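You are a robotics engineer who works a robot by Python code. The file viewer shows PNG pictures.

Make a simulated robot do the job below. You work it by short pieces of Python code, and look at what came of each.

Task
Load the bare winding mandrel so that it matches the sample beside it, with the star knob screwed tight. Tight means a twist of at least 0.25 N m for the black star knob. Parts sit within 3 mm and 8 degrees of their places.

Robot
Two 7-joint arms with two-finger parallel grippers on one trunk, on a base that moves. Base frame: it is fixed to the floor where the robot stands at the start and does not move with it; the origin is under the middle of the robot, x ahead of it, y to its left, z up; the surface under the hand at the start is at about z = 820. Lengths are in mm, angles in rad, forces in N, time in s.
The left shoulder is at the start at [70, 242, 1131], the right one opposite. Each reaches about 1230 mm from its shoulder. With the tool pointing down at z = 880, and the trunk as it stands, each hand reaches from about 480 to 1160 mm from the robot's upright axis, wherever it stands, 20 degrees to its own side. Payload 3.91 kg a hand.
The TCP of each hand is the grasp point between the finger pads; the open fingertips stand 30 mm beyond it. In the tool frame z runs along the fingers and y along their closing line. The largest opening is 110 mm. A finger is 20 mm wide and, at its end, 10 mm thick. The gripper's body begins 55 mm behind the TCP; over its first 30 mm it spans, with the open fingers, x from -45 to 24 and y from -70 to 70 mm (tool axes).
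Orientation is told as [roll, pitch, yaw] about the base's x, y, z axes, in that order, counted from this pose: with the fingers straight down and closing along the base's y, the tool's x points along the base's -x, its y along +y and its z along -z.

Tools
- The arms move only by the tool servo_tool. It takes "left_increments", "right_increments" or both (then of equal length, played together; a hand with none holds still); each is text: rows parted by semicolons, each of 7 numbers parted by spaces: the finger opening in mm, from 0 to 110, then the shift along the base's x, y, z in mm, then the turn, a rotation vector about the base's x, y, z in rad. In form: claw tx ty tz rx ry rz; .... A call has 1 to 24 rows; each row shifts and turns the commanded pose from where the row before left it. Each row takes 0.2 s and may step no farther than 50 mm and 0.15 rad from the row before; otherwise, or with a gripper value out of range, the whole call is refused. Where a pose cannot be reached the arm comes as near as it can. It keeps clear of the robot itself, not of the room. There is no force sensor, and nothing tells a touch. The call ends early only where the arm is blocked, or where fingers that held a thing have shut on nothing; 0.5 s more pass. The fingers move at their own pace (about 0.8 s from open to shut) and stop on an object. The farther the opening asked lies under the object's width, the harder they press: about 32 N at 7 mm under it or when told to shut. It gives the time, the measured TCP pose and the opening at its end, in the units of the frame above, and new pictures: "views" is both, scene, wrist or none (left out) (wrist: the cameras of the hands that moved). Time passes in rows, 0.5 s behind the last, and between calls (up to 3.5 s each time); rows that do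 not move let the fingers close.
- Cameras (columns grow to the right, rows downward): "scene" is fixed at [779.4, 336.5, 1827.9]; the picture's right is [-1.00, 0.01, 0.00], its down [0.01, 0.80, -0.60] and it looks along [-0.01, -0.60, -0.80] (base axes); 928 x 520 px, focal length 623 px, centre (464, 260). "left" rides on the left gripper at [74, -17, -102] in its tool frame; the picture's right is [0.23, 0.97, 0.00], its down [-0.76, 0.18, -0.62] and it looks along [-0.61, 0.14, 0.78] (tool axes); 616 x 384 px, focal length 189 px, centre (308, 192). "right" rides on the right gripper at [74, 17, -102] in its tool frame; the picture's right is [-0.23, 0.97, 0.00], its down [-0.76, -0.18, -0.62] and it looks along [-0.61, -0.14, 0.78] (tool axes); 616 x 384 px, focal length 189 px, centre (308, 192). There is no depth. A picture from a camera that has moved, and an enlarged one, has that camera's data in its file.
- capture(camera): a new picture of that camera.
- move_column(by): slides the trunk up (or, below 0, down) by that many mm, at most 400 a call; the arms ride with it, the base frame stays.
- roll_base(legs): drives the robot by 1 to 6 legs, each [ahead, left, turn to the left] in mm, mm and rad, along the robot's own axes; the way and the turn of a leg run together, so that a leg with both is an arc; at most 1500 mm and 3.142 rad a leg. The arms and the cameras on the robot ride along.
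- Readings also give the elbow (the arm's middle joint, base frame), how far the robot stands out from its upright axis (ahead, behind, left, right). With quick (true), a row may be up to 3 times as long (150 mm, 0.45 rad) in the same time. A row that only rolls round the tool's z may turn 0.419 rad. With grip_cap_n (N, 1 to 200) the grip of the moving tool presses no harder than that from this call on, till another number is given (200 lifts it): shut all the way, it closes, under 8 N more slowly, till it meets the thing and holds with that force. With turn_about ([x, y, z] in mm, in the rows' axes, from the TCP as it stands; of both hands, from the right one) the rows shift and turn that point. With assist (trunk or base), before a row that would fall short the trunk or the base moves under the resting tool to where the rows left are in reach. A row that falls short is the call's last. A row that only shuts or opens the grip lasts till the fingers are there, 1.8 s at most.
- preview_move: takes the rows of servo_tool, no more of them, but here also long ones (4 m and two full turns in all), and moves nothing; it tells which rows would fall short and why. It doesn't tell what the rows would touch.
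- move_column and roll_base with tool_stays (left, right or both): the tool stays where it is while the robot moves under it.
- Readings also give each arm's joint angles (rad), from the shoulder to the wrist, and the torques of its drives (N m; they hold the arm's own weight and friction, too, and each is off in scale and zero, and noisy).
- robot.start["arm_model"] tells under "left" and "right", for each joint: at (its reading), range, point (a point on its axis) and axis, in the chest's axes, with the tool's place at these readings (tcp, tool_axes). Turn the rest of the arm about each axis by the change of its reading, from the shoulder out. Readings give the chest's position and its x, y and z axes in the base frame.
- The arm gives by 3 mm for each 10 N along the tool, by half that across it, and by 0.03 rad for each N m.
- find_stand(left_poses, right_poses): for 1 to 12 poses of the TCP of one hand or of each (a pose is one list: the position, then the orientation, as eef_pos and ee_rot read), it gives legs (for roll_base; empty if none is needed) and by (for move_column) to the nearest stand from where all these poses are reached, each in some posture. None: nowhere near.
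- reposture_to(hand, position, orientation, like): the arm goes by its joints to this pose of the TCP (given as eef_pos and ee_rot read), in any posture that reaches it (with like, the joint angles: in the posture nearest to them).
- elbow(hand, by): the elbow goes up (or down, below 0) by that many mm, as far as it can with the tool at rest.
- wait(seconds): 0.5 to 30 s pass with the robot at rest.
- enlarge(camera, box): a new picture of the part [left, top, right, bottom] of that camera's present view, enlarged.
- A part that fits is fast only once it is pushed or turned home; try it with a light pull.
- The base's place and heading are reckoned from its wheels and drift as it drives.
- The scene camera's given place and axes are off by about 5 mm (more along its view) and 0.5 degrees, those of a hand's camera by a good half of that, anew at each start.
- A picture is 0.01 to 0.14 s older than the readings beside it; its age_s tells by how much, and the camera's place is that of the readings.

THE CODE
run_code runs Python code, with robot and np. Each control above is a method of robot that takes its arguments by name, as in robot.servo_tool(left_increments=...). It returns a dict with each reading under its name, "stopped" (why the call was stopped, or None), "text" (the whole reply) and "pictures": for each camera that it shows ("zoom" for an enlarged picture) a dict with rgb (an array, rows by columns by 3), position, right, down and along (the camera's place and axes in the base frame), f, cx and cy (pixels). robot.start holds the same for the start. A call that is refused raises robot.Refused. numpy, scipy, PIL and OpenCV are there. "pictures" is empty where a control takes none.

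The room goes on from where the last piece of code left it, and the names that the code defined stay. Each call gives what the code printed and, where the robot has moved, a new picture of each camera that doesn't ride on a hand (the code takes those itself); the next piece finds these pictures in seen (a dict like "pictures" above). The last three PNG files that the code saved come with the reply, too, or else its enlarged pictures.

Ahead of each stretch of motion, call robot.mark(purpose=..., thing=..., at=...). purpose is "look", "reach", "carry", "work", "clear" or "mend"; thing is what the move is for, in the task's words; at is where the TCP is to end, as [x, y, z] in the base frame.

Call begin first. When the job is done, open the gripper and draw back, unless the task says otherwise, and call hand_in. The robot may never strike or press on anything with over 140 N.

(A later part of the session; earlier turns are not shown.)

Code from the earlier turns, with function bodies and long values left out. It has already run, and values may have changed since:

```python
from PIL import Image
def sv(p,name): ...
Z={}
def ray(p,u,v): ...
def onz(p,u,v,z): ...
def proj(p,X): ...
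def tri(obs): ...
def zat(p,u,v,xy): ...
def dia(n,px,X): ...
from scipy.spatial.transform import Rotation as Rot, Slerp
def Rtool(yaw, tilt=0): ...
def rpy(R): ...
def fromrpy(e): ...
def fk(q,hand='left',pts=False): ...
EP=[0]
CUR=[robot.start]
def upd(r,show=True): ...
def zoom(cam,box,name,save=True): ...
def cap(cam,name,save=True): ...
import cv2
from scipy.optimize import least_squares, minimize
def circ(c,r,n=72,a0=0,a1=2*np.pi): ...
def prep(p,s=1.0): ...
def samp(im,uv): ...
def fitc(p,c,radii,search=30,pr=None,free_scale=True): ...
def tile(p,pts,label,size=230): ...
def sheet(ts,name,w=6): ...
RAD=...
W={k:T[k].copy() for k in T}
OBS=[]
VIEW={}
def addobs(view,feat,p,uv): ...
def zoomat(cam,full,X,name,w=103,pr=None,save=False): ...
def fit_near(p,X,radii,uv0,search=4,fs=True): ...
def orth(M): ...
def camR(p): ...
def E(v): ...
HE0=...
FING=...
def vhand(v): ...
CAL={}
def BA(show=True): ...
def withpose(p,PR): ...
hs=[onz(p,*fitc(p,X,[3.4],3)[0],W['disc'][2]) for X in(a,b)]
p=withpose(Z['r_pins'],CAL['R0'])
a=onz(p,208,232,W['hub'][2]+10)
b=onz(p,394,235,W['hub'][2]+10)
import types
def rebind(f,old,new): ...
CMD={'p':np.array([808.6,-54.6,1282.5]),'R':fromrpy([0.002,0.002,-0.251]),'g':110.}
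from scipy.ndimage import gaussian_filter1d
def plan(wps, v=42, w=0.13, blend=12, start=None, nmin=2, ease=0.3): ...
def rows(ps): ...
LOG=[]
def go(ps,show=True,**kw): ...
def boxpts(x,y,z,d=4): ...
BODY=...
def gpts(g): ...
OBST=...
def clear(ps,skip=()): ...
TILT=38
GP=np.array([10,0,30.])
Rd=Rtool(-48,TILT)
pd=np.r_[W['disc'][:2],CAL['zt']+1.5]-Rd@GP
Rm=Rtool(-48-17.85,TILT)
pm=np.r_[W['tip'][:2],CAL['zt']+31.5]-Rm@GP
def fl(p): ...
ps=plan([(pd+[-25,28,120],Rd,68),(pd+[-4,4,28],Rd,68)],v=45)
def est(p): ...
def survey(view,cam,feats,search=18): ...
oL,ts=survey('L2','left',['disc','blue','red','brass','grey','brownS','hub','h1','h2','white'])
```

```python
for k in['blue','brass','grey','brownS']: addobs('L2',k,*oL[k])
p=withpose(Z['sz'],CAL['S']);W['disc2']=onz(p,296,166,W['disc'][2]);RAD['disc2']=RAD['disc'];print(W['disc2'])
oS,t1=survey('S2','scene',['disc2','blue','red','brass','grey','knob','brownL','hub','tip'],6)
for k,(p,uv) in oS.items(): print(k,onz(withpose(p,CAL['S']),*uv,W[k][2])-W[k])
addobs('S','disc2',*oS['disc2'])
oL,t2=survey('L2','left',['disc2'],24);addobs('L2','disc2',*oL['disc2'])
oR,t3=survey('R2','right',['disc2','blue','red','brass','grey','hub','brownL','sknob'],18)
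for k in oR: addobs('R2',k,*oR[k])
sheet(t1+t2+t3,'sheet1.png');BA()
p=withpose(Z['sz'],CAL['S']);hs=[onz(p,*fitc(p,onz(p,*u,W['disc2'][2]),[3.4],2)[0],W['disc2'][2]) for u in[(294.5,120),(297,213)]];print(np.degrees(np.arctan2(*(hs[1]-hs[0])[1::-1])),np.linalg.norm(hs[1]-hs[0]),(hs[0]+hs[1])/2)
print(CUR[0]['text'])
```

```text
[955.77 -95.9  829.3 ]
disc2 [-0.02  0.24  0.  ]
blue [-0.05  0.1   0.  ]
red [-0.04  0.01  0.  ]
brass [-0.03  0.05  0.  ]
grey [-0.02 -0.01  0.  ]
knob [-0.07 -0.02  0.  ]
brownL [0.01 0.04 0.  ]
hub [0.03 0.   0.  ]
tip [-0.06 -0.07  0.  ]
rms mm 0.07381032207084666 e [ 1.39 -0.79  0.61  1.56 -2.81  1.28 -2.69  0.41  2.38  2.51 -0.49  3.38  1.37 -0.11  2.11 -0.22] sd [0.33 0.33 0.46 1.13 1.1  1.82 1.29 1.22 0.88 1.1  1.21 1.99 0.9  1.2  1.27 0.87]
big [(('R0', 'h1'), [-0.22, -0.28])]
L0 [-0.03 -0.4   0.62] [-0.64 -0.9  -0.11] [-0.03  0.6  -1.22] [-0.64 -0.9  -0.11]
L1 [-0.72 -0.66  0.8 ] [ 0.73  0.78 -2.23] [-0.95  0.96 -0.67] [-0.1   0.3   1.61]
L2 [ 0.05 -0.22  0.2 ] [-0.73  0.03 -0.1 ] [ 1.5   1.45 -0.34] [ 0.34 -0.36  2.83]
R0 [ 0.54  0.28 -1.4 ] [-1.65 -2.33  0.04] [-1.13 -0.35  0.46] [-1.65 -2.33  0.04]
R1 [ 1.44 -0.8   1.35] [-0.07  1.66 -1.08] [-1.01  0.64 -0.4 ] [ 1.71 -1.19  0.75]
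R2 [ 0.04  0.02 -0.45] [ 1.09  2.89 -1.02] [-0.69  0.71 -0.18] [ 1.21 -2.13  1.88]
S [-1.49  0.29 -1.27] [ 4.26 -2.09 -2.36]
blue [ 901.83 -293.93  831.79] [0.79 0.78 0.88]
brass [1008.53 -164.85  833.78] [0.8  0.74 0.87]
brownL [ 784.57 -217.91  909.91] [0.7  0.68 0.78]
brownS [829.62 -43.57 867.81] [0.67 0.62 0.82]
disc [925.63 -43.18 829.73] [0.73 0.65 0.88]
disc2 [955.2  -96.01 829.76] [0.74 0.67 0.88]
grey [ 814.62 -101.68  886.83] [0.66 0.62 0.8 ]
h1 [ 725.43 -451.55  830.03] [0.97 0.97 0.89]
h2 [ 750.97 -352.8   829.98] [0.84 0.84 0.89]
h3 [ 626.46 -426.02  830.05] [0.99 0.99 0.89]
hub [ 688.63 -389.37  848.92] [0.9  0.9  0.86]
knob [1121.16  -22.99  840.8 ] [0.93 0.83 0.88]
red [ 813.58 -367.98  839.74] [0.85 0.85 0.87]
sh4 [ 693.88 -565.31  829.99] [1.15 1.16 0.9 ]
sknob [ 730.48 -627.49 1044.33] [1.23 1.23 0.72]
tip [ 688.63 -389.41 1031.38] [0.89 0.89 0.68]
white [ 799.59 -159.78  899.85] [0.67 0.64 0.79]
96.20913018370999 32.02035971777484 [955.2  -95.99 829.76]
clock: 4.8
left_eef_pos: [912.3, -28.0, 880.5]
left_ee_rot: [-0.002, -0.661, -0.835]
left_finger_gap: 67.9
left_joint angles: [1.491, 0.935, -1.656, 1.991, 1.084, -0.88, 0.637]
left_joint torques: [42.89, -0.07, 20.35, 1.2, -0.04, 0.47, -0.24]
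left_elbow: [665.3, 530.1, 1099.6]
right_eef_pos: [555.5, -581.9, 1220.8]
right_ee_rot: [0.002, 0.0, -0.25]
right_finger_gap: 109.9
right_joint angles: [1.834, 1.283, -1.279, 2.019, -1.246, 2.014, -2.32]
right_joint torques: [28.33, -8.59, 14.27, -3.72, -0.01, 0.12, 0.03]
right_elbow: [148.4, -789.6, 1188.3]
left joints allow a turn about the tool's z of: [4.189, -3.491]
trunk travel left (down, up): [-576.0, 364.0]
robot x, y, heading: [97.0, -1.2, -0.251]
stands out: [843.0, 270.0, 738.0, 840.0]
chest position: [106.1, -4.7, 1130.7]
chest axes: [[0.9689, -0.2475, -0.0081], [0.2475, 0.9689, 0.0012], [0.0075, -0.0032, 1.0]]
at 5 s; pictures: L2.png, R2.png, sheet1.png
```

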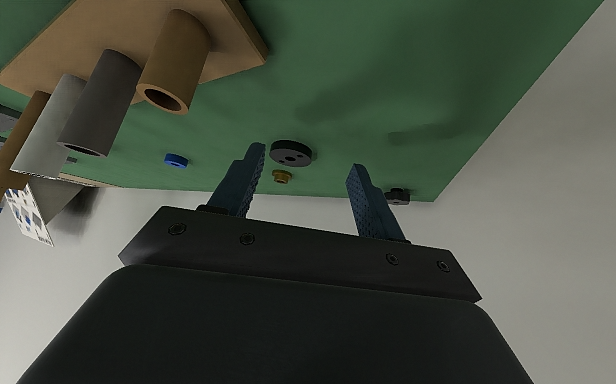

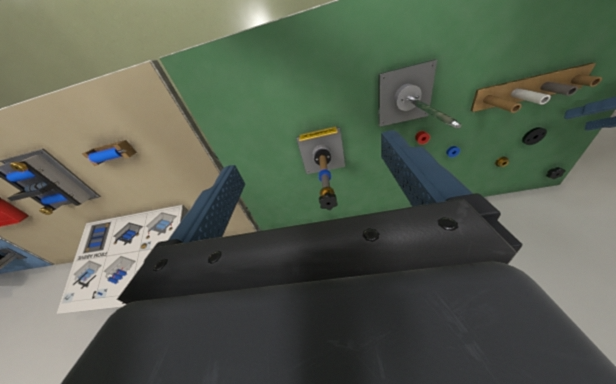

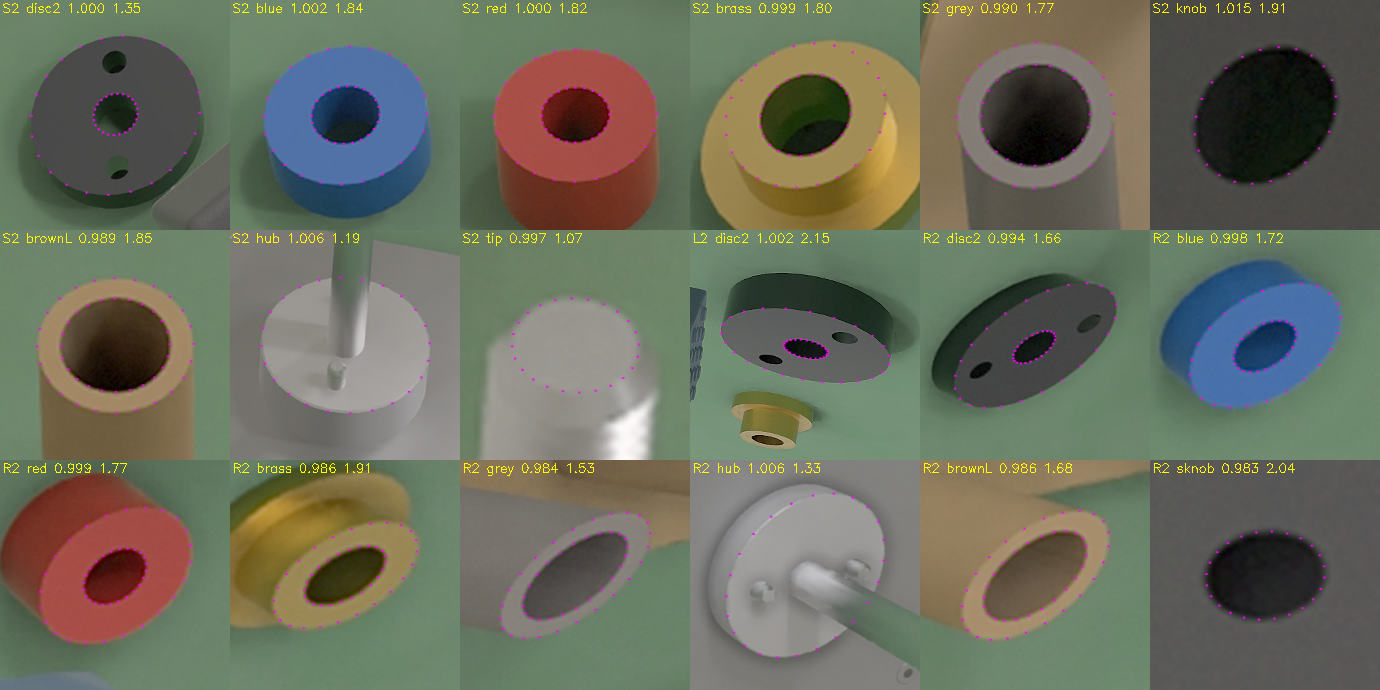

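```python
def tcp_of(PR):
    Rt=PR[1]@CAL['he']['left'][1].T;return PR[0]-Rt@CAL['he']['left'][0],Rt
CMD['p']=tcp_of(CAL['L2'])[0]
OBST['disc']=(W['disc2'].copy(),24)
pd=np.r_[W['disc2'][:2],CAL['zt']+1.5]-Rd@GP
ps=plan([(pd+[-6,9,24],Rd,70),(pd+[0,0,1.8],Rd,70)],v=24,blend=8)
print(pd,clear(ps),len(ps))
robot.mark(purpose='reach',thing='black drive disc',at=fl(pd))
r=go(ps)
oL,ts=survey('L3','left',['disc2','blue','brass','brownS'],15)
sheet(ts,'sheet1.png',4)
zoomat('right',cap('right','tmp',False),W['disc2'],'rz',save=True);
```

```text
[948.12 -88.14 851.08] {'table': 3.3, 'grey': 33.1, 'brownS': 17.4, 'disc': 10.6} 6
t 6.3 stop None L [948.8, -88.9, 852.5] [-0.004, -0.66, -0.836] gap 70.8 
 q [1.463, 0.801, -1.663, 1.854, 1.063, -0.855, 0.646] 
 tau [48.17, 0.86, 21.07, 1.38, -0.17, 0.53, -0.13] 
 R [555.6, -581.7, 1220.8] [0.002, 0.0, -0.25] chest [106.6, -3.6, 1129.5] elbow [703.3, 470.7, 1087.5]
 cmd [948.12 -88.14 852.88] read-cmd [ 0.68 -0.76 -0.38] [ 0.28  4.5  -0.7 ] rows 6
at 6 s; pictures: scene, L3.png, sheet1.png, rz.png
```

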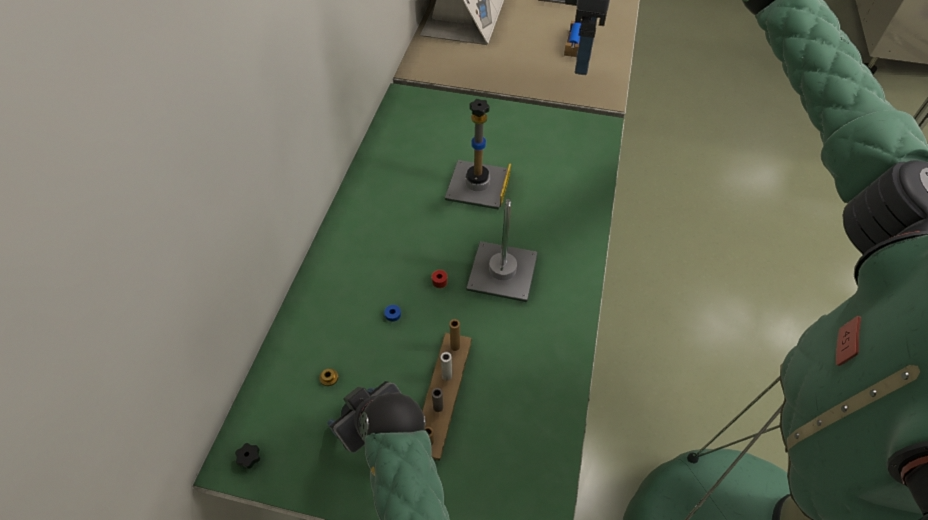

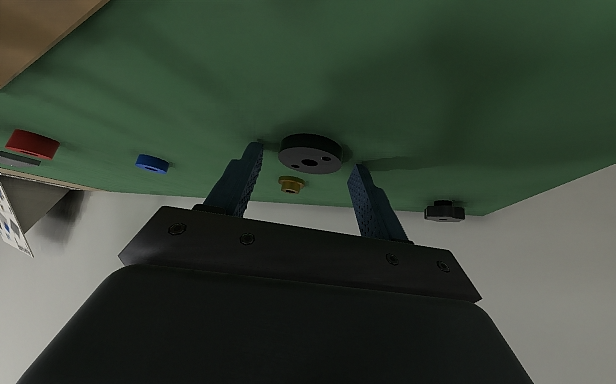

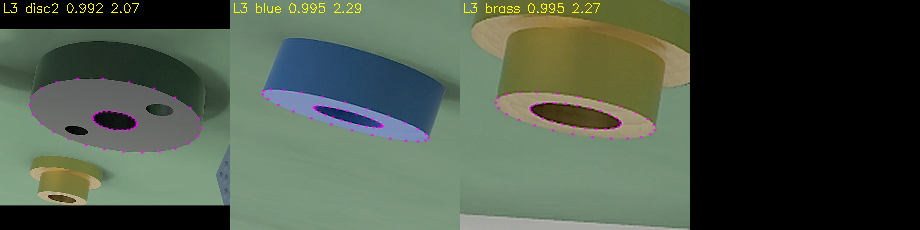

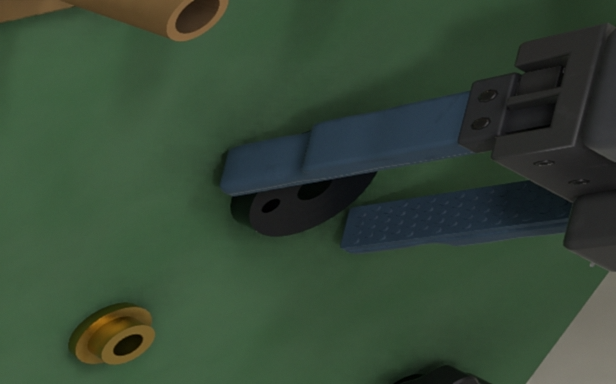

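```python
oL,ts=survey('L3','left',['disc2','blue','brass','red','knob'],12)
for k in ['disc2','blue','brass','red','knob']: addobs('L3',k,*oL[k])
BA(False);Pt,Rt=tcp_of(CAL['L3']);print(Pt,Pt-CMD['p'],'corner',Pt+Rt@GP,'disc',W['disc2'],CAL['zt'],CAL['he']['left'][0]);print('disc top in tool',Rt.T@(W['disc2']-Pt),Rot.from_matrix(Rt@Rd.T).as_rotvec()*1000)
sheet(ts,'sheet1.png',5)
p=zoom('left',[230,105,390,205],'a',False);q=zoomat('left',withpose(Z['L3'],CAL['L3']),W['knob']-[0,0,10],'knobside',70)
def br(p): return (255*(p['rgb']/255.)**.6).astype(np.uint8)
Image.fromarray(np.hstack([br(p),br(q)])).save('b.png')
```

```text
[948.54 -88.44 852.24] [ 0.43 -0.29 -0.63] corner [955.5  -96.29 822.41] disc [955.   -96.19 830.3 ] 820.311282968084 [  75.43  -17.78 -101.41]
disc top in tool [ 5.49 -0.32 23.52] [ 0.62  4.28 -0.74]
at 6 s; pictures: L3.png, sheet1.png, b.png
```

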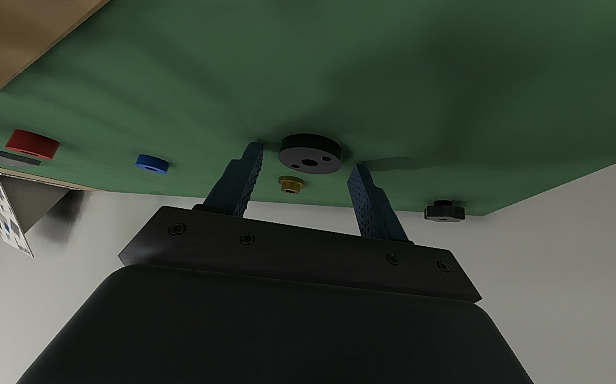

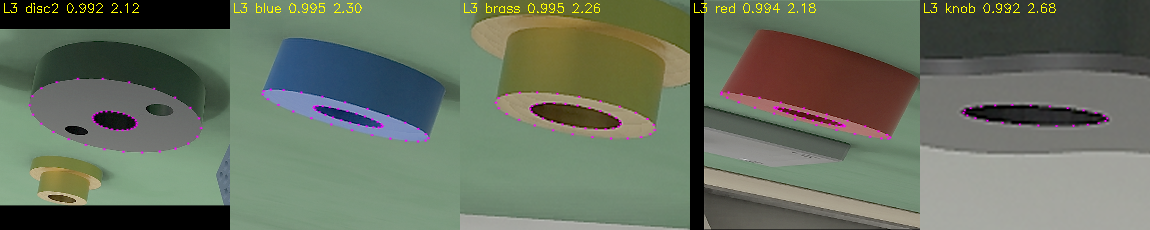

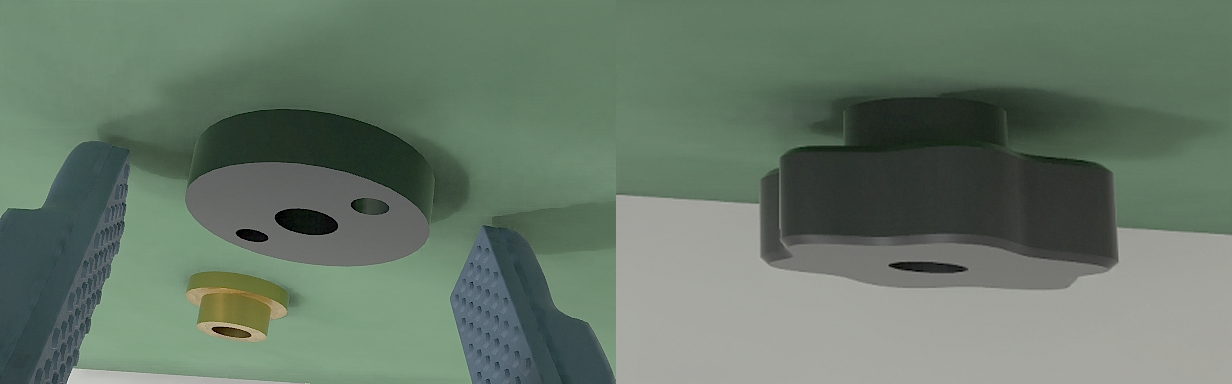

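```python
p1=CMD['p']+[-0.3,0,-0.6]
r=go([(p1,Rd,56),(p1,Rd,38)])
oL,ts=survey('L4','left',['disc2','blue','brass','red','knob'],15)
for k in ['blue','brass','red','knob']: addobs('L4',k,*oL[k])
BA(False);Pt,Rt=tcp_of(CAL['L4']);print(Pt,Pt-CMD['p'],'corner',Pt+Rt@GP,CAL['zt'],Rot.from_matrix(Rt@Rd.T).as_rotvec()*1000)
sheet(ts,'sheet1.png',5)
p=zoom('left',[250,118,370,193],'held0',False);Image.fromarray(br(p)).resize((1232,768),Image.BICUBIC).save('b.png')
```

```text
t 7.3 stop None L [948.6, -89.0, 852.0] [0.005, -0.664, -0.841] gap 47.1 
 q [1.461, 0.801, -1.665, 1.855, 1.051, -0.857, 0.651] 
 tau [46.67, 0.28, 19.92, 0.97, 0.05, 0.4, -0.22] 
 R [555.4, -581.9, 1220.8] [0.002, 0.0, -0.25] chest [106.3, -3.6, 1129.5] elbow [702.6, 468.2, 1081.6]
 cmd [947.82 -88.14 852.28] read-cmd [ 0.78 -0.86 -0.28] [ 2.05 -3.45 -0.16] rows 2
[948.11 -88.7  851.84] [ 0.29 -0.56 -0.44] corner [955.29 -96.51 822.05] 820.3203619172444 [ 2.21 -3.23 -0.63]
at 7 s; pictures: scene, L4.png, sheet1.png, b.png
```

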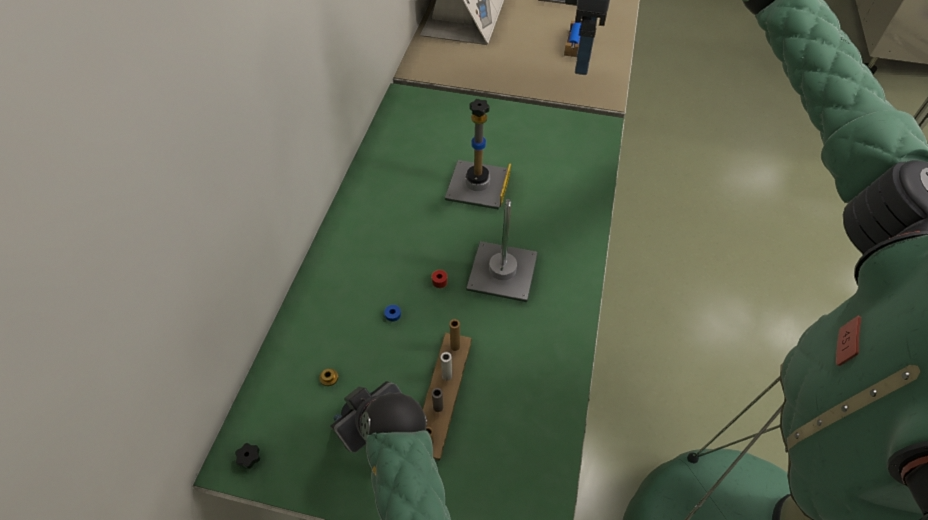

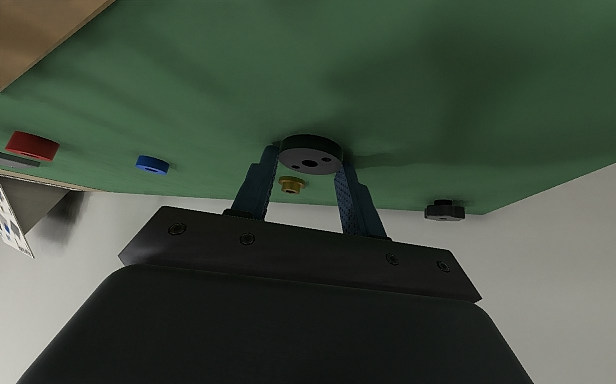

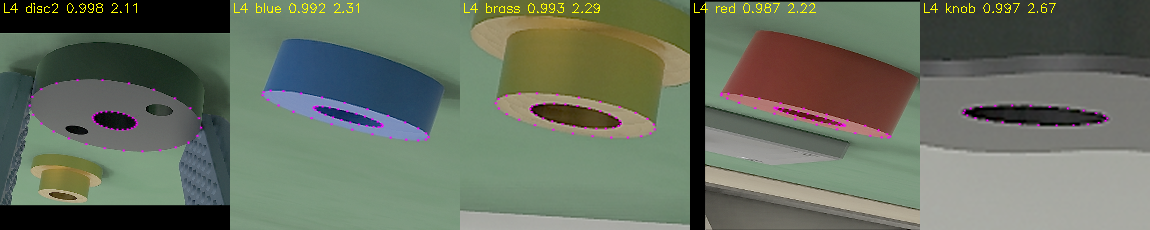

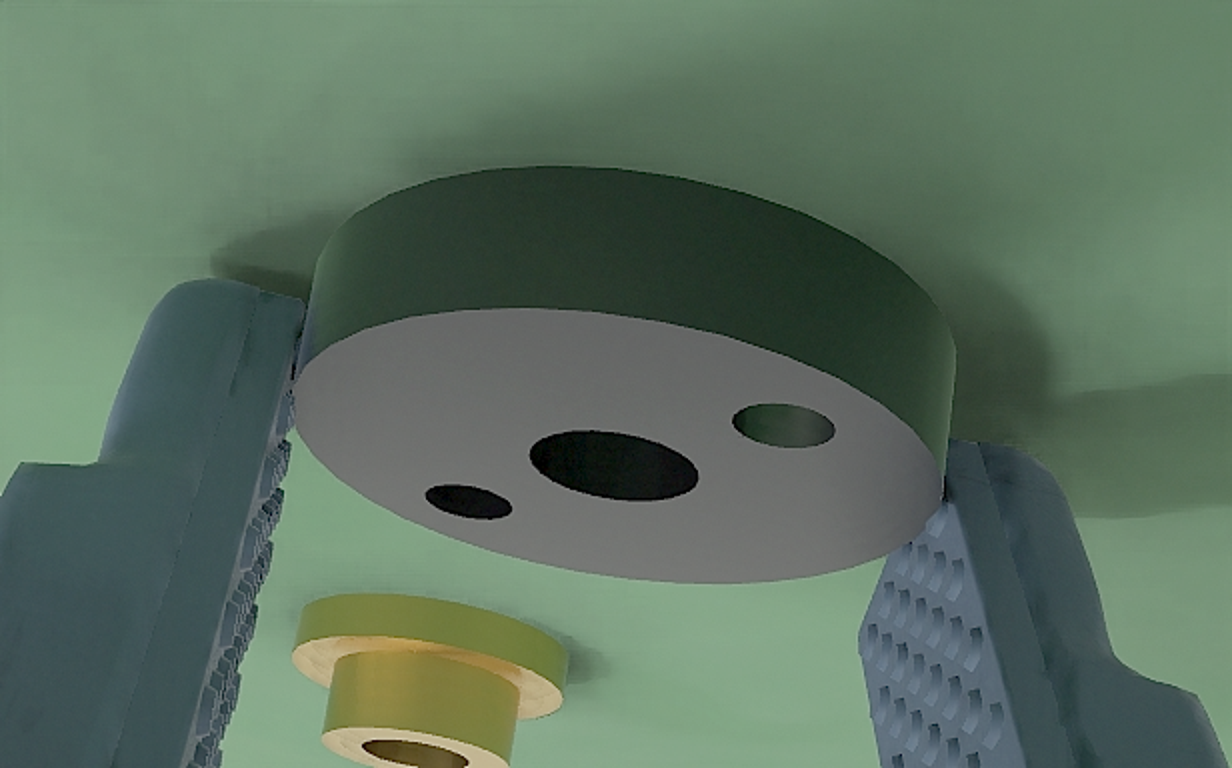

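```python
def edge_pts(p,curves,rng=4,minmag=0.25):
    # curves: list of (points 3D Nx3, tangents Nx3); gives measured edge points and normals in the picture
    im=prep(p,0.8);out=[]
    for X,Tn in curves:
        q=proj(p,X);t=proj(p,X+Tn*0.01)-q;n=np.stack([t[:,1],-t[:,0]],1);n/=np.linalg.norm(n,axis=1)[:,None]
        s=np.arange(-rng,rng+.01,.1);Q=q[:,None]+s[None,:,None]*n[:,None]
        g=np.linalg.norm(samp(im,Q+n[:,None]*.7)**2-samp(im,Q-n[:,None]*.7)**2,axis=-1)/15
        j=g.argmax(1);H,Wd=im.shape[:2]
        ok=(g.max(1)>minmag)&(j>0)&(j<len(s)-1)&(q[:,0]>2)&(q[:,0]<Wd-2)&(q[:,1]>2)&(q[:,1]<H-2)
        out.append((q+s[j][:,None]*n,n,ok))
    return out
def ring(c,R,r,n=60,a0=0,a1=2*np.pi):
    a=np.linspace(a0,a1,n,endpoint=False);return c+r*np.stack([np.cos(a),np.sin(a),0*a],1)@R.T,np.stack([-np.sin(a),np.cos(a),0*a],1)@R.T
def near_arc(p,c,R,r,n=30,half=1.3,far=False):
    d=R.T@(p['position']-c);a=np.arctan2(d[1],d[0])+np.pi*far;return ring(c,R,r,n,a-half,a+half)
def sides(p,c,R,r,z0,z1,n=15):
    d=R.T@(p['position']-c);a=np.arctan2(d[1],d[0]);b=np.arccos(r/np.hypot(d[0],d[1]));z=np.linspace(z0,z1,n)
    X=np.vstack([np.stack([0*z+r*np.cos(a+s*b),0*z+r*np.sin(a+s*b),z],1) for s in(1,-1)]);return c+X@R.T,np.tile(R[:,2],(2*n,1))
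def mfit(pics,model,x0,prior=None,rngs=(8,5,3,2),fs=.4):
    x=np.array(x0,float)
    for rg in rngs:
        M=[edge_pts(p,model(p,x),rg) for p in pics]
        def res(y):
            o=[(((proj(p,X)-q)*n).sum(1))[ok] for p,m in zip(pics,M) for (X,_),(q,n,ok) in zip(model(p,y),m)]
            if prior is not None: o.append((y-x0)/np.array(prior)*.3)
            return np.concatenate(o)
        o=least_squares(res,x,loss='cauchy',f_scale=max(fs,rg/5),x_scale='jac',diff_step=None);x=o.x
    return x,float(np.median(abs(o.fun)))
def overlay(p,curves,k=1,col=(255,0,255)):
    im=cv2.resize(br(p),None,fx=k,fy=k,interpolation=cv2.INTER_CUBIC)
    for X,_ in curves:
        for u in proj(p,X)*k-.5: cv2.circle(im,(int(u[0]*16),int(u[1]*16)),12,col,-1,cv2.LINE_AA,4)
    return im
def discR(x): return E([x[3]/1000,x[4]/1000,0])@E([0,0,np.radians(x[5])])
def disc_model(p,x):
    c=x[:3];R=discR(x)
    return [ring(c,R,23.96,80),ring(c,R,6.25,40),ring(c+16*R[:,0],R,3.4,24),ring(c-16*R[:,0],R,3.4,24),near_arc(p,c-10*R[:,2],R,23.96)]
p=withpose(Z['held0'],CAL['L4']);x,e=mfit([p],disc_model,np.r_[W['disc2'],0,0,96.2]);print(x,e)
Image.fromarray(overlay(p,disc_model(p,x),2)).save('a.png')
HELD={'c':Rt.T@(x[:3]-Pt),'R':Rt.T@discR(np.r_[x[:3],0,0,x[5]])};print(HELD['c'])
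Rm=E([0,0,np.radians(75.55)])@HELD['R'].T
top=W['tip']+[0,0,10+12];pm=top-Rm@HELD['c']
ps=plan([(CMD['p']+[0,0,70],None,None),(pm+[70,75,25],Rm,None),(pm+[12,13,16],Rm,None),(pm,Rm,None)],v=42,blend=16,ease=.22)
print(len(ps),clear(ps,['disc']),[np.round(q+Q@HELD['c']-W['tip']).tolist() for q,Q,g in ps[-6:]])
```

```text
[954.78 -96.09 830.57   0.7   -7.31  95.79] 0.290503480929946
[ 5.26 -0.07 22.89]
16 {'table': 11.4, 'grey': 35.5, 'brownS': 22.2, 'tip': 19.1} [[84.0, 91.0, 34.0], [58.0, 63.0, 44.0], [33.0, 36.0, 41.0], [15.0, 17.0, 36.0], [5.0, 5.0, 27.0], [0.0, -0.0, 22.0]]
at 7 s; pictures: a.png
```

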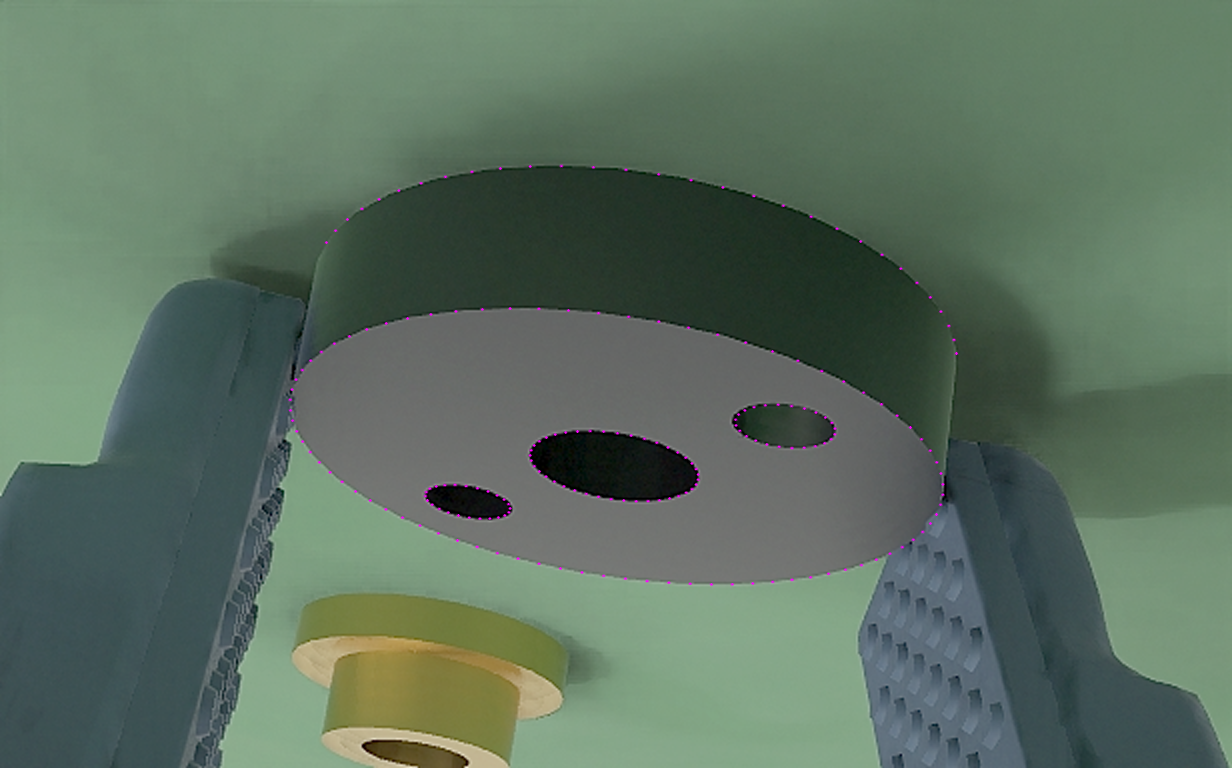

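```python
robot.mark(purpose='carry',thing='black drive disc onto the mandrel',at=fl(np.r_[W['tip'][:2],860.3]-Rm@HELD['c']))
r=go(ps)
def resect(view,cam,feats,search=15):
    o,ts=survey_q(view,cam,feats,search);PR=est(Z[view])
    def res(x):
        P=PR[0]+x[:3];R=E(x[3:]/1000)@PR[1]
        return np.concatenate([(proj(withpose(p,(P,R)),W[k])-uv)/.25 for k,(p,uv) in o.items()]+[x[:3]/1.0,x[3:]/2])
    s=least_squares(res,np.zeros(6));s=least_squares(res,s.x,loss='soft_l1');x=s.x
    CAL[view]=(PR[0]+x[:3],E(x[3:]/1000)@PR[1]);print(view,'resect',x,'res px',{k:round(float(np.linalg.norm(s.fun[2*i:2*i+2]))*.25,2) for i,k in enumerate(o)})
    return o,ts
def survey_q(view,cam,feats,search=18):
    full=cap(cam,view,False);PR=est(full);ts=[];out={}
    for k in feats:
        p=zoomat(cam,withpose(full,PR),W[k],view+k)
        if p is None: continue
        uv,s,sco,pts=fitc(withpose(p,PR),W[k],RAD[k],search);ts.append(tile(p,pts,'%s %s %.3f %.2f'%(view,k,s,sco)))
        if abs(s-1)<(.13 if k[0]=='h' and k!='hub' else .05) and sco>.8: out[k]=(p,uv)
    return out,ts
def look3(tag,X,wl=120,wr=60,ws=60,rf=('red','sknob','white','brownS','knob','h1','h3')):
    cap('left','L'+tag,False);CAL['L'+tag]=est(Z['L'+tag]);resect('R'+tag,'right',rf)
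    out=[]
    for cam,v,w in[('left','L'+tag,wl),('right','R'+tag,wr),('scene','S',ws)]:
        out.append(withpose(zoomat(cam,withpose(Z[v if v!='S' else 'S0'],CAL[v]),X,v+tag+'z',w),CAL[v]))
    return out
def show3(pics,model=None,name='three.png'):
    ims=[overlay(p,model(p) if model else []) for p in pics]
    s=ims[2][68:452,156:772]
    full=[v for k,v in Z.items() if k[0]=='L' and v.get('epoch')==EP[0] and v['f']<200]
    Image.fromarray(np.vstack([np.hstack(ims[:2]),np.hstack([s,br(full[-1]) if full else s*0])])).save(name)
pics=look3('5',W['tip']+[0,0,10]);show3(pics)
```

```text
t 10.9 stop None L [686.6, -382.3, 1072.4] [0.001, -0.664, -1.187] gap 47.1 
 q [1.73, 0.316, -1.543, 1.963, 1.258, -1.094, 0.826] 
 tau [50.16, -0.21, 21.31, -3.43, -0.3, 0.61, -0.25] 
 R [555.7, -582.0, 1220.6] [0.002, 0.0, -0.25] chest [105.3, -7.1, 1131.1] elbow [760.2, 219.7, 1218.1]
 cmd [ 684.91 -380.18 1075.04] read-cmd [ 1.69 -2.12 -2.64] [-1.39  2.77  5.2 ] rows 16
R5 resect [-0.81  0.53  0.02  0.19  0.26  0.35] res px {'red': 0.33, 'sknob': 0.04, 'h1': 0.3, 'h3': 0.2}
at 11 s; pictures: scene, three.png
```

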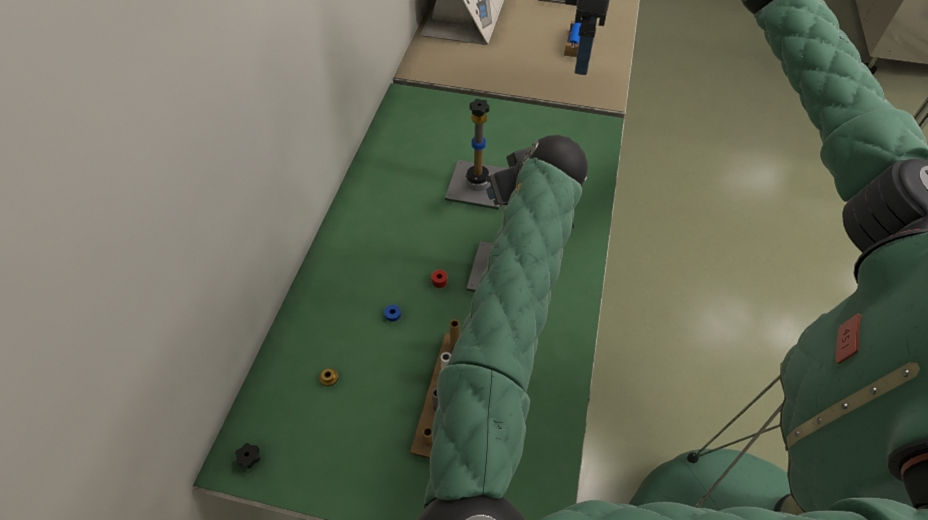

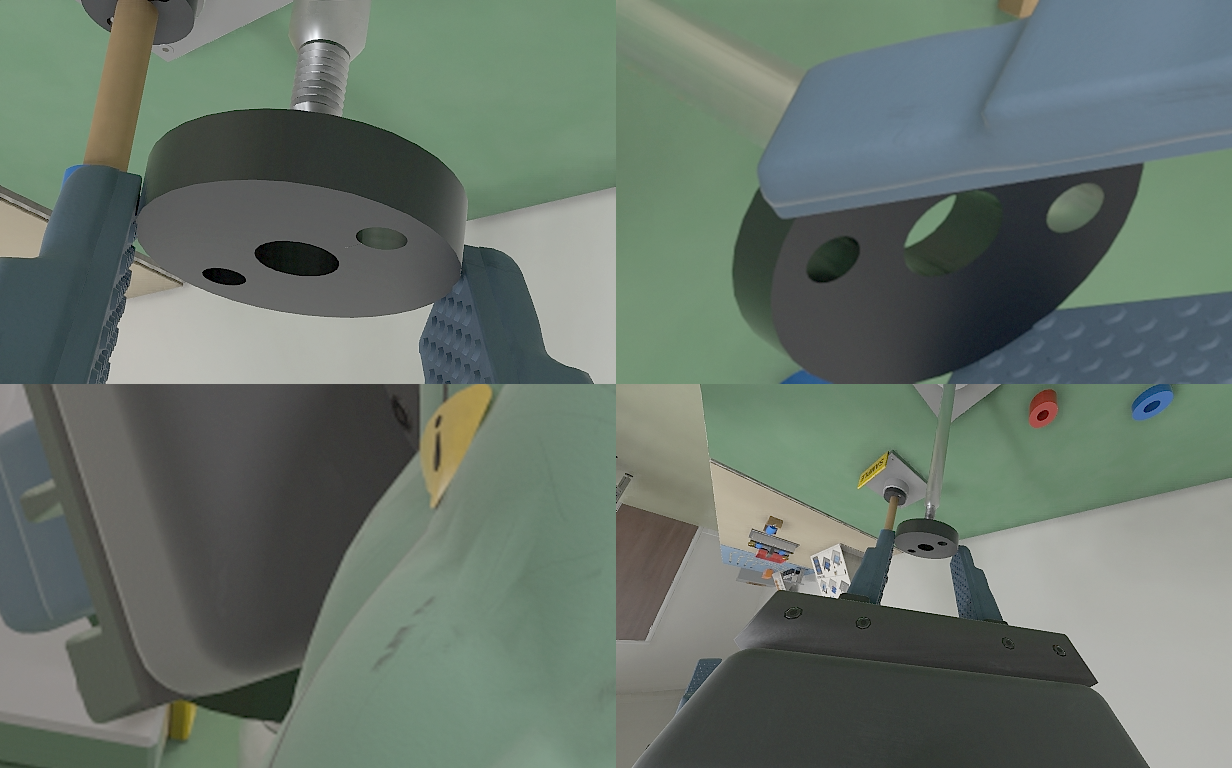

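```python
I3=np.eye(3)
o,ts=resect('L5','left',['red','blue','sh4'],15)
def rod_model(p,z0=-120,z1=-22,thread=None):
    m=[sides(p,W['tip'],I3,6.0,z0,z1,25)]
    if thread: m.append(sides(p,W['tip'],I3,4.0,*thread,10))
    return m
def camshift(p,PR,x): # turn about the TCP, then shift
    Pt,Rt=tcp_of(PR);D=E(x[3:6]/1000);return (Pt+D@(PR[0]-Pt)+x[:3],D@PR[1])
pL=withpose(pics[0],CAL['L5']);pR=pics[1]
Pt,Rt=tcp_of(CAL['L5']);print('tcp',Pt,Pt-CMD['p'])
x0=np.r_[Pt+Rt@HELD['c'],0,0,75.55]
xl,e=mfit([pL],disc_model,x0);print('left',xl,e,Rt.T@(xl[:3]-Pt))
xr,e=mfit([pR],disc_model,x0,prior=[2,2,2,10,10,2]);print('right',xr,e)
xb,e=mfit([pL,pR],disc_model,xl);print('both',xb,e,'tip',W['tip'])
qL=withpose(zoomat('left',withpose(Z['L5'],CAL['L5']),W['tip']-[0,0,45],'rodL',140),CAL['L5'])
qR=withpose(zoomat('right',withpose(Z['R5'],CAL['R5']),W['tip']-[0,0,55],'rodR',70),CAL['R5'])
rm=lambda p,x:[sides(p,np.r_[x[:2],W['tip'][2]],I3,x[2],-100,-22,25)]
x,e=mfit([qL,qR],rm,np.r_[W['tip'][:2],6]);print('rod',x,e)
Image.fromarray(np.vstack([np.hstack([overlay(p,disc_model(p,xb)) for p in(pL,pR)]),np.hstack([overlay(p,rm(p,x)) for p in(qL,qR)])])).save('a.png')
```

```text
L5 resect [ 0.52  0.04  0.03  0.05 -0.61 -0.25] res px {'red': 0.01, 'blue': 0.01}
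tcp [ 686.74 -382.96 1072.84] [ 1.83 -2.78 -2.19]
left [ 690.43 -392.19 1051.6    -3.55   -5.39   75.76] 0.2752869783682369 [ 5.28 -0.08 22.85]
right [ 689.91 -391.86 1052.25   -7.42   -7.22   76.35] 0.3395672482902957
both [ 690.17 -391.67 1051.86   -1.01   -4.4    76.42] 0.363568676548949 tip [ 688.61 -389.42 1031.77]
rod [ 688.34 -389.2     5.98] 0.2307851367435901
at 11 s; pictures: a.png
```

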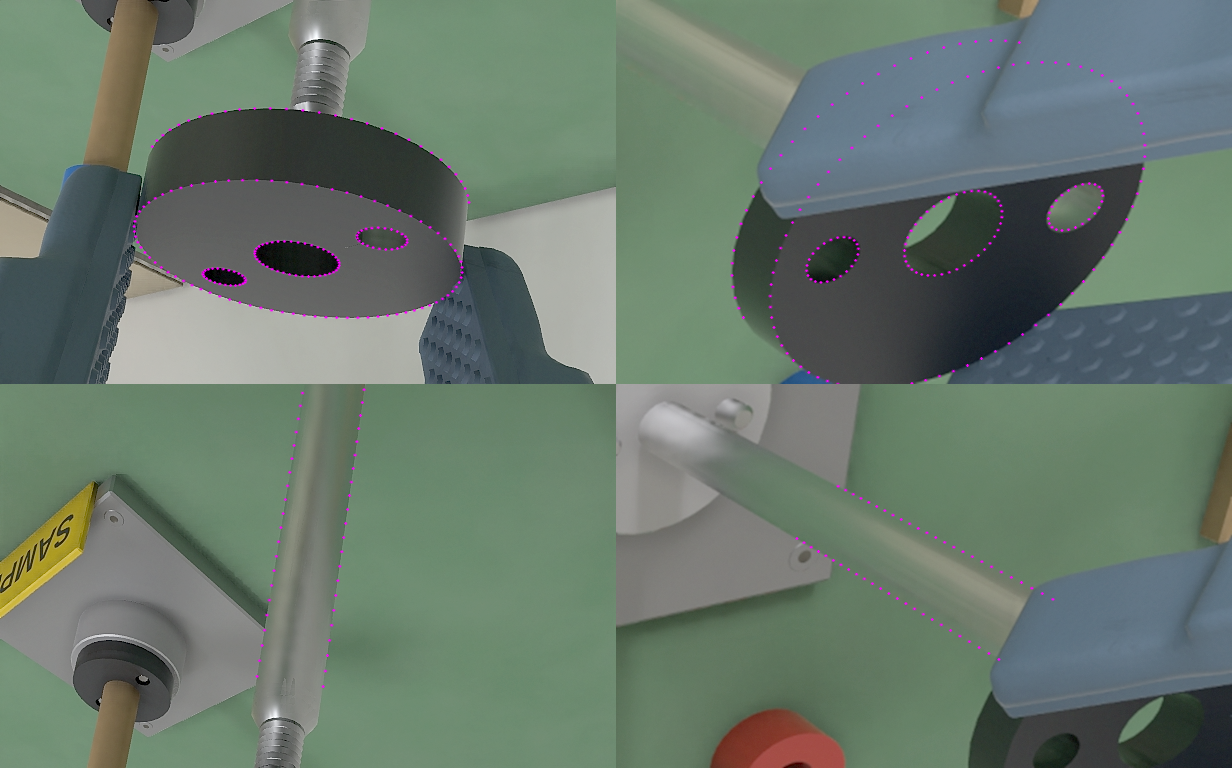

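```python
CMD['p']=CMD['p']+[1.83,-2.47,-2.1]   # bookkeeping: where the hand really is
p0=CMD['p']+[-1.83,2.47,0];g=CMD['g']
r=go([(p0+[0,0,-2],Rm,g),(p0+[0,0,-7],Rm,g),(p0+[0,0,-14],Rm,g),(p0+[0,0,-19],Rm,g),(p0+[0,0,-21],Rm,g)])
def meas_disc(tag,c0,lf=('red','blue'),zr=(-100,-26),fitpins=False):
    pics=look3(tag,c0-[0,0,5],rf=('red','sknob','h1','h3','blue'))
    if lf: resect('L'+tag,'left',lf,15)
    pL=withpose(pics[0],CAL['L'+tag]);pR=pics[1]
    Pt,Rt=tcp_of(CAL['L'+tag]);print('tcp',Pt,Pt-CMD['p'])
    x0=np.r_[Pt+Rt@HELD['c'],0,0,75.55]
    xl,e=mfit([pL],disc_model,x0);print('left',xl,e,Rt.T@(xl[:3]-Pt))
    xb,e=mfit([pL,pR],disc_model,xl);print('both',xb,e)
    zc=np.mean(zr)
    qL=withpose(zoomat('left',withpose(Z['L'+tag],CAL['L'+tag]),W['tip']+[0,0,zc],'rodL',140),CAL['L'+tag])
    qR=withpose(zoomat('right',withpose(Z['R'+tag],CAL['R'+tag]),W['tip']+[0,0,zc],'rodR',70),CAL['R'+tag])
    rm=lambda p,x:[sides(p,np.r_[x[:2],W['tip'][2]],I3,x[2],*zr,25)]
    x,e=mfit([qL,qR],rm,np.r_[W['tip'][:2],6]);print('rod',x,e,'offset',xb[:2]-x[:2])
    Image.fromarray(np.vstack([np.hstack([overlay(p,disc_model(p,xb)) for p in(pL,pR)]),np.hstack([overlay(p,rm(p,x)) for p in(qL,qR)])])).save('a.png')
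    return xb,x,pL,pR
xb,xrod,pL,pR=meas_disc('6',W['tip']-[0,0,1])
```

```text
t 12.4 stop None L [683.2, -377.7, 1052.0] [0.001, -0.664, -1.187] gap 47.1 
 q [1.705, 0.321, -1.557, 1.981, 1.222, -1.087, 0.843] 
 tau [49.92, -1.0, 21.26, -3.33, -0.41, 0.42, -0.16] 
 R [555.5, -581.9, 1220.8] [0.002, 0.0, -0.25] chest [105.1, -6.8, 1131.2] elbow [764.4, 219.7, 1202.7]
 cmd [ 684.91 -380.18 1051.94] read-cmd [-1.71  2.48  0.06] [-1.39  2.77  5.2 ] rows 5
R6 resect [-0.89  0.75 -0.05 -0.25 -0.11  0.1 ] res px {'red': 0.25, 'sknob': 0.08, 'h1': 0.16, 'h3': 0.09, 'blue': 0.05}
L6 resect [ 0.36 -0.59  0.51 -0.6  -0.9  -0.49] res px {'red': 0.0, 'blue': 0.01}
tcp [ 683.41 -379.2  1052.7 ] [-1.5   0.98  0.76]
left [ 687.1  -388.46 1031.44   -3.45   -6.25   75.7 ] 0.28027735443135116 [ 5.27 -0.07 22.88]
both [ 686.95 -387.89 1031.73   -0.96   -7.55   76.42] 0.46404737245985905
rod [ 688.42 -389.21    5.98] 0.19206904548256132 offset [-1.46  1.32]
at 12 s; pictures: scene, a.png
```

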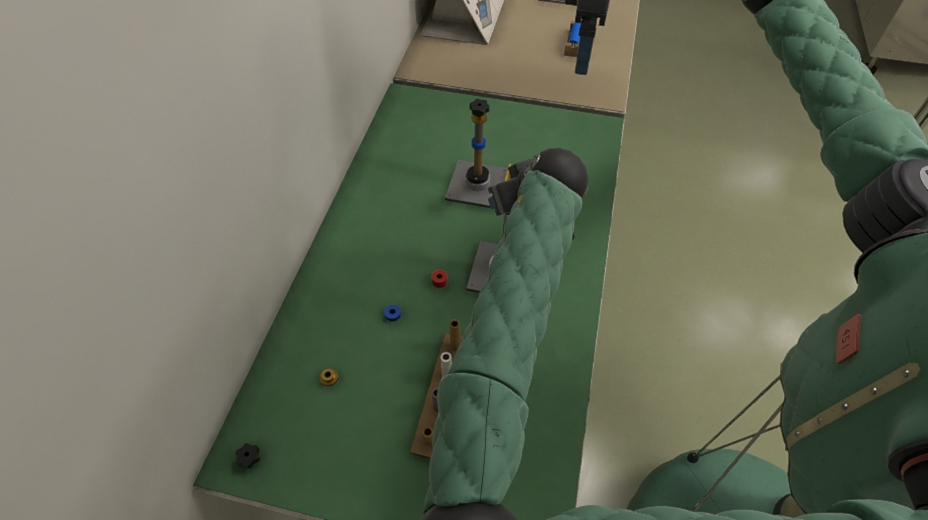

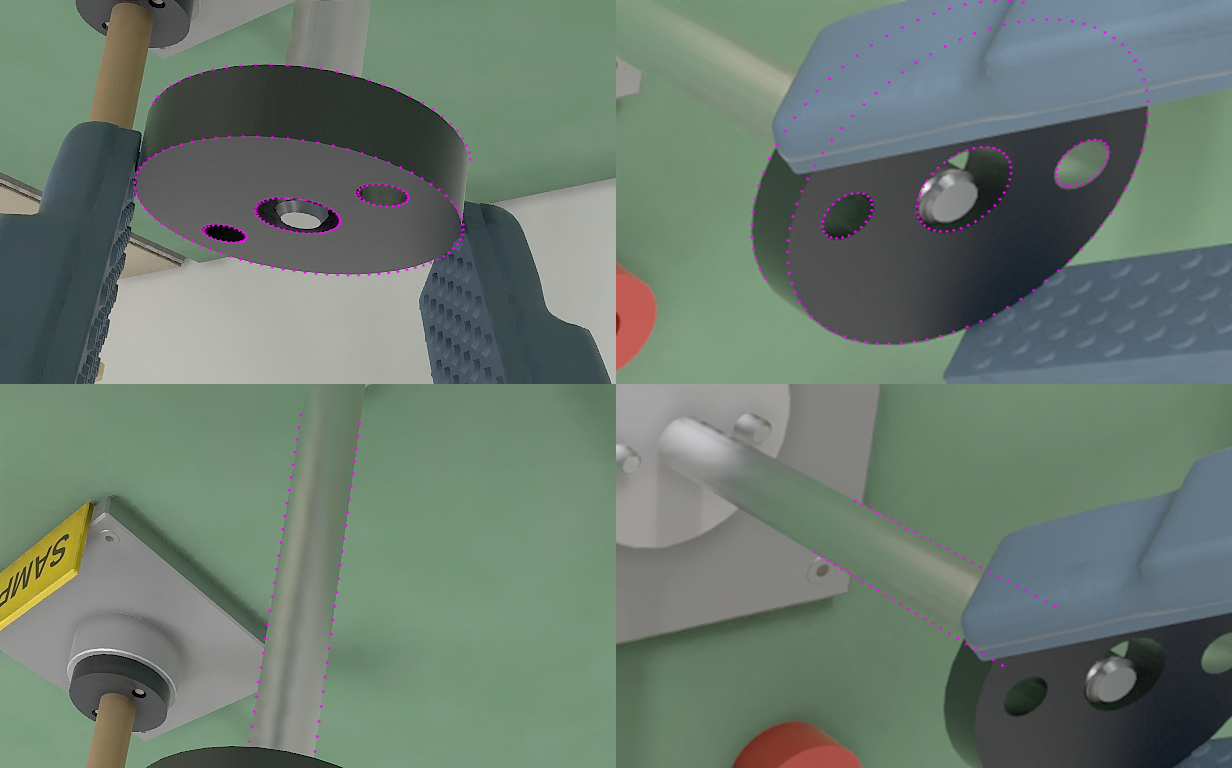

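```python
p0=CMD['p'].copy()
r=go([(p0+[1.0,-0.9,-1.0],Rm,g),(p0+[1.35,-1.25,-3],Rm,g),(p0+[1.35,-1.25,-5.5],Rm,g)])
xb,xrod,pL,pR=meas_disc('7',W['tip']-[0,0,6],zr=(-100,-34))
def tipfit(pics):
    tm=lambda p,x:[ring(x,I3,2.98,40)]
    uv=[fitc(p,W['tip'],[2.98],9)[0] for p in pics]
    X,e=tri([(p,*u) for p,u in zip(pics,uv)]);return X,e
print(tipfit([pL,pR]))
```

```text
t 13.3 stop None L [684.4, -380.3, 1047.1] [-0.001, -0.666, -1.187] gap 47.1 
 q [1.696, 0.321, -1.56, 1.979, 1.213, -1.082, 0.841] 
 tau [49.96, -0.2, 20.77, -3.25, -0.35, 0.14, -0.16] 
 R [555.4, -582.1, 1220.7] [0.002, 0.0, -0.25] chest [105.0, -7.0, 1131.2] elbow [761.5, 220.9, 1196.9]
 cmd [ 686.26 -381.43 1046.44] read-cmd [-1.86  1.13  0.66] [-3.83  3.49  3.96] rows 3
R7 resect [-0.86  0.65 -0.05  0.02 -0.14  0.03] res px {'red': 0.09, 'sknob': 0.05, 'h1': 0.43, 'h3': 0.31, 'blue': 0.09}
L7 resect [ 1.5   0.4  -0.43  0.54 -0.67 -0.52] res px {'red': 0.03, 'blue': 0.02}
tcp [ 685.08 -379.79 1047.22] [-1.18  1.64  0.78]
left [ 688.71 -389.06 1026.     -4.93   -4.29   75.67] 0.25740643380791767 [ 5.27 -0.08 22.84]
both [ 688.49 -388.73 1026.17   -4.11   -1.66   76.  ] 0.38753501175717675
rod [ 688.45 -389.21    5.98] 0.19349691333742924 offset [0.03 0.49]
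(array([ 688.33, -389.12, 1031.72]), [0.0, 0.0])
at 13 s; pictures: scene, a.png
```

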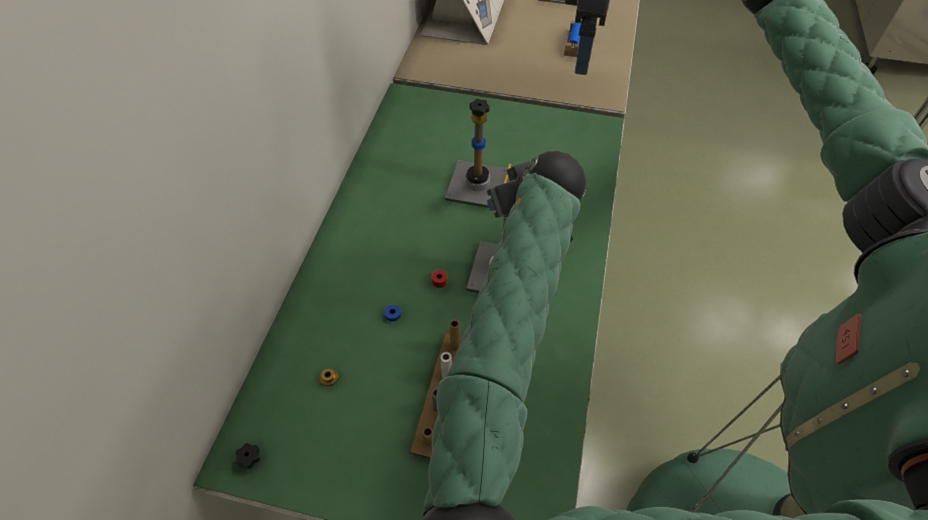

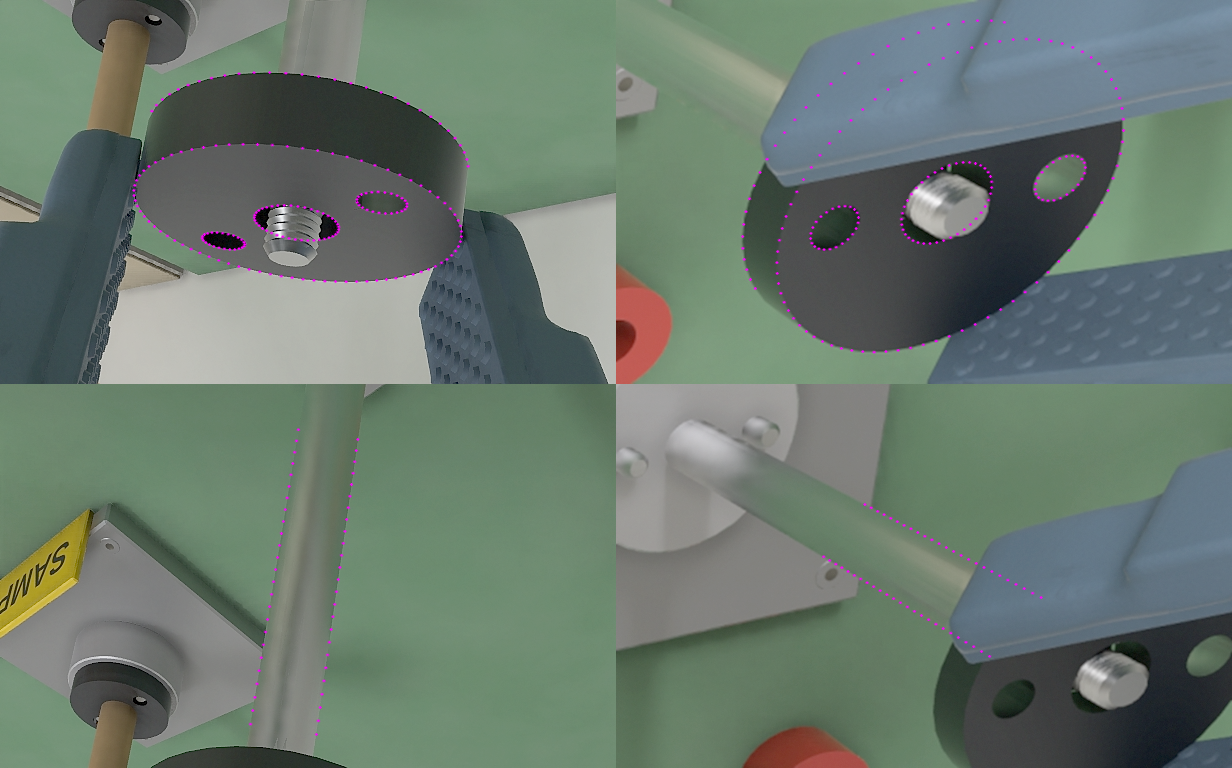

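```python
p0=CMD['p']+[0,-0.4,0]
r=go([(p0+[0,0,-d],Rm,g) for d in[3,7,12,19,28,38,48,56,60]])
xb,xrod,pL,pR=meas_disc('8',W['tip']-[0,0,66],zr=(-140,-95))
```

```text
t 15.4 stop None L [684.8, -379.8, 986.5] [0.001, -0.667, -1.188] gap 47.1 
 q [1.635, 0.318, -1.613, 1.984, 1.117, -1.049, 0.871] 
 tau [50.58, -1.44, 21.64, -1.85, -0.52, 0.48, -0.15] 
 R [555.7, -582.0, 1220.7] [0.002, 0.0, -0.25] chest [104.7, -5.7, 1129.4] elbow [767.4, 219.5, 1161.2]
 cmd [ 686.26 -381.83  986.44] read-cmd [-1.46  2.03  0.06] [-4.17  1.65  4.2 ] rows 9
R8 resect [-0.22  0.34 -0.2   0.98  0.79  0.02] res px {'red': 0.05, 'sknob': 0.04, 'h1': 0.19, 'h3': 0.07, 'blue': 0.1}
L8 resect [ 0.22 -0.08 -0.32  0.21 -0.17 -0.73] res px {'red': 0.02, 'blue': 0.01}
tcp [ 685.18 -380.    986.82] [-1.08  1.83  0.38]
left [ 688.86 -389.29  965.56   -4.87   -4.93   75.79] 0.2715480512651278 [ 5.26 -0.08 22.89]
both [ 689.01 -389.39  965.51   -5.46   -6.69   76.16] 0.39136241182193143
rod [ 688.61 -389.37    6.  ] 0.12365164706665888 offset [ 0.4  -0.02]
at 15 s; pictures: scene, a.png
```

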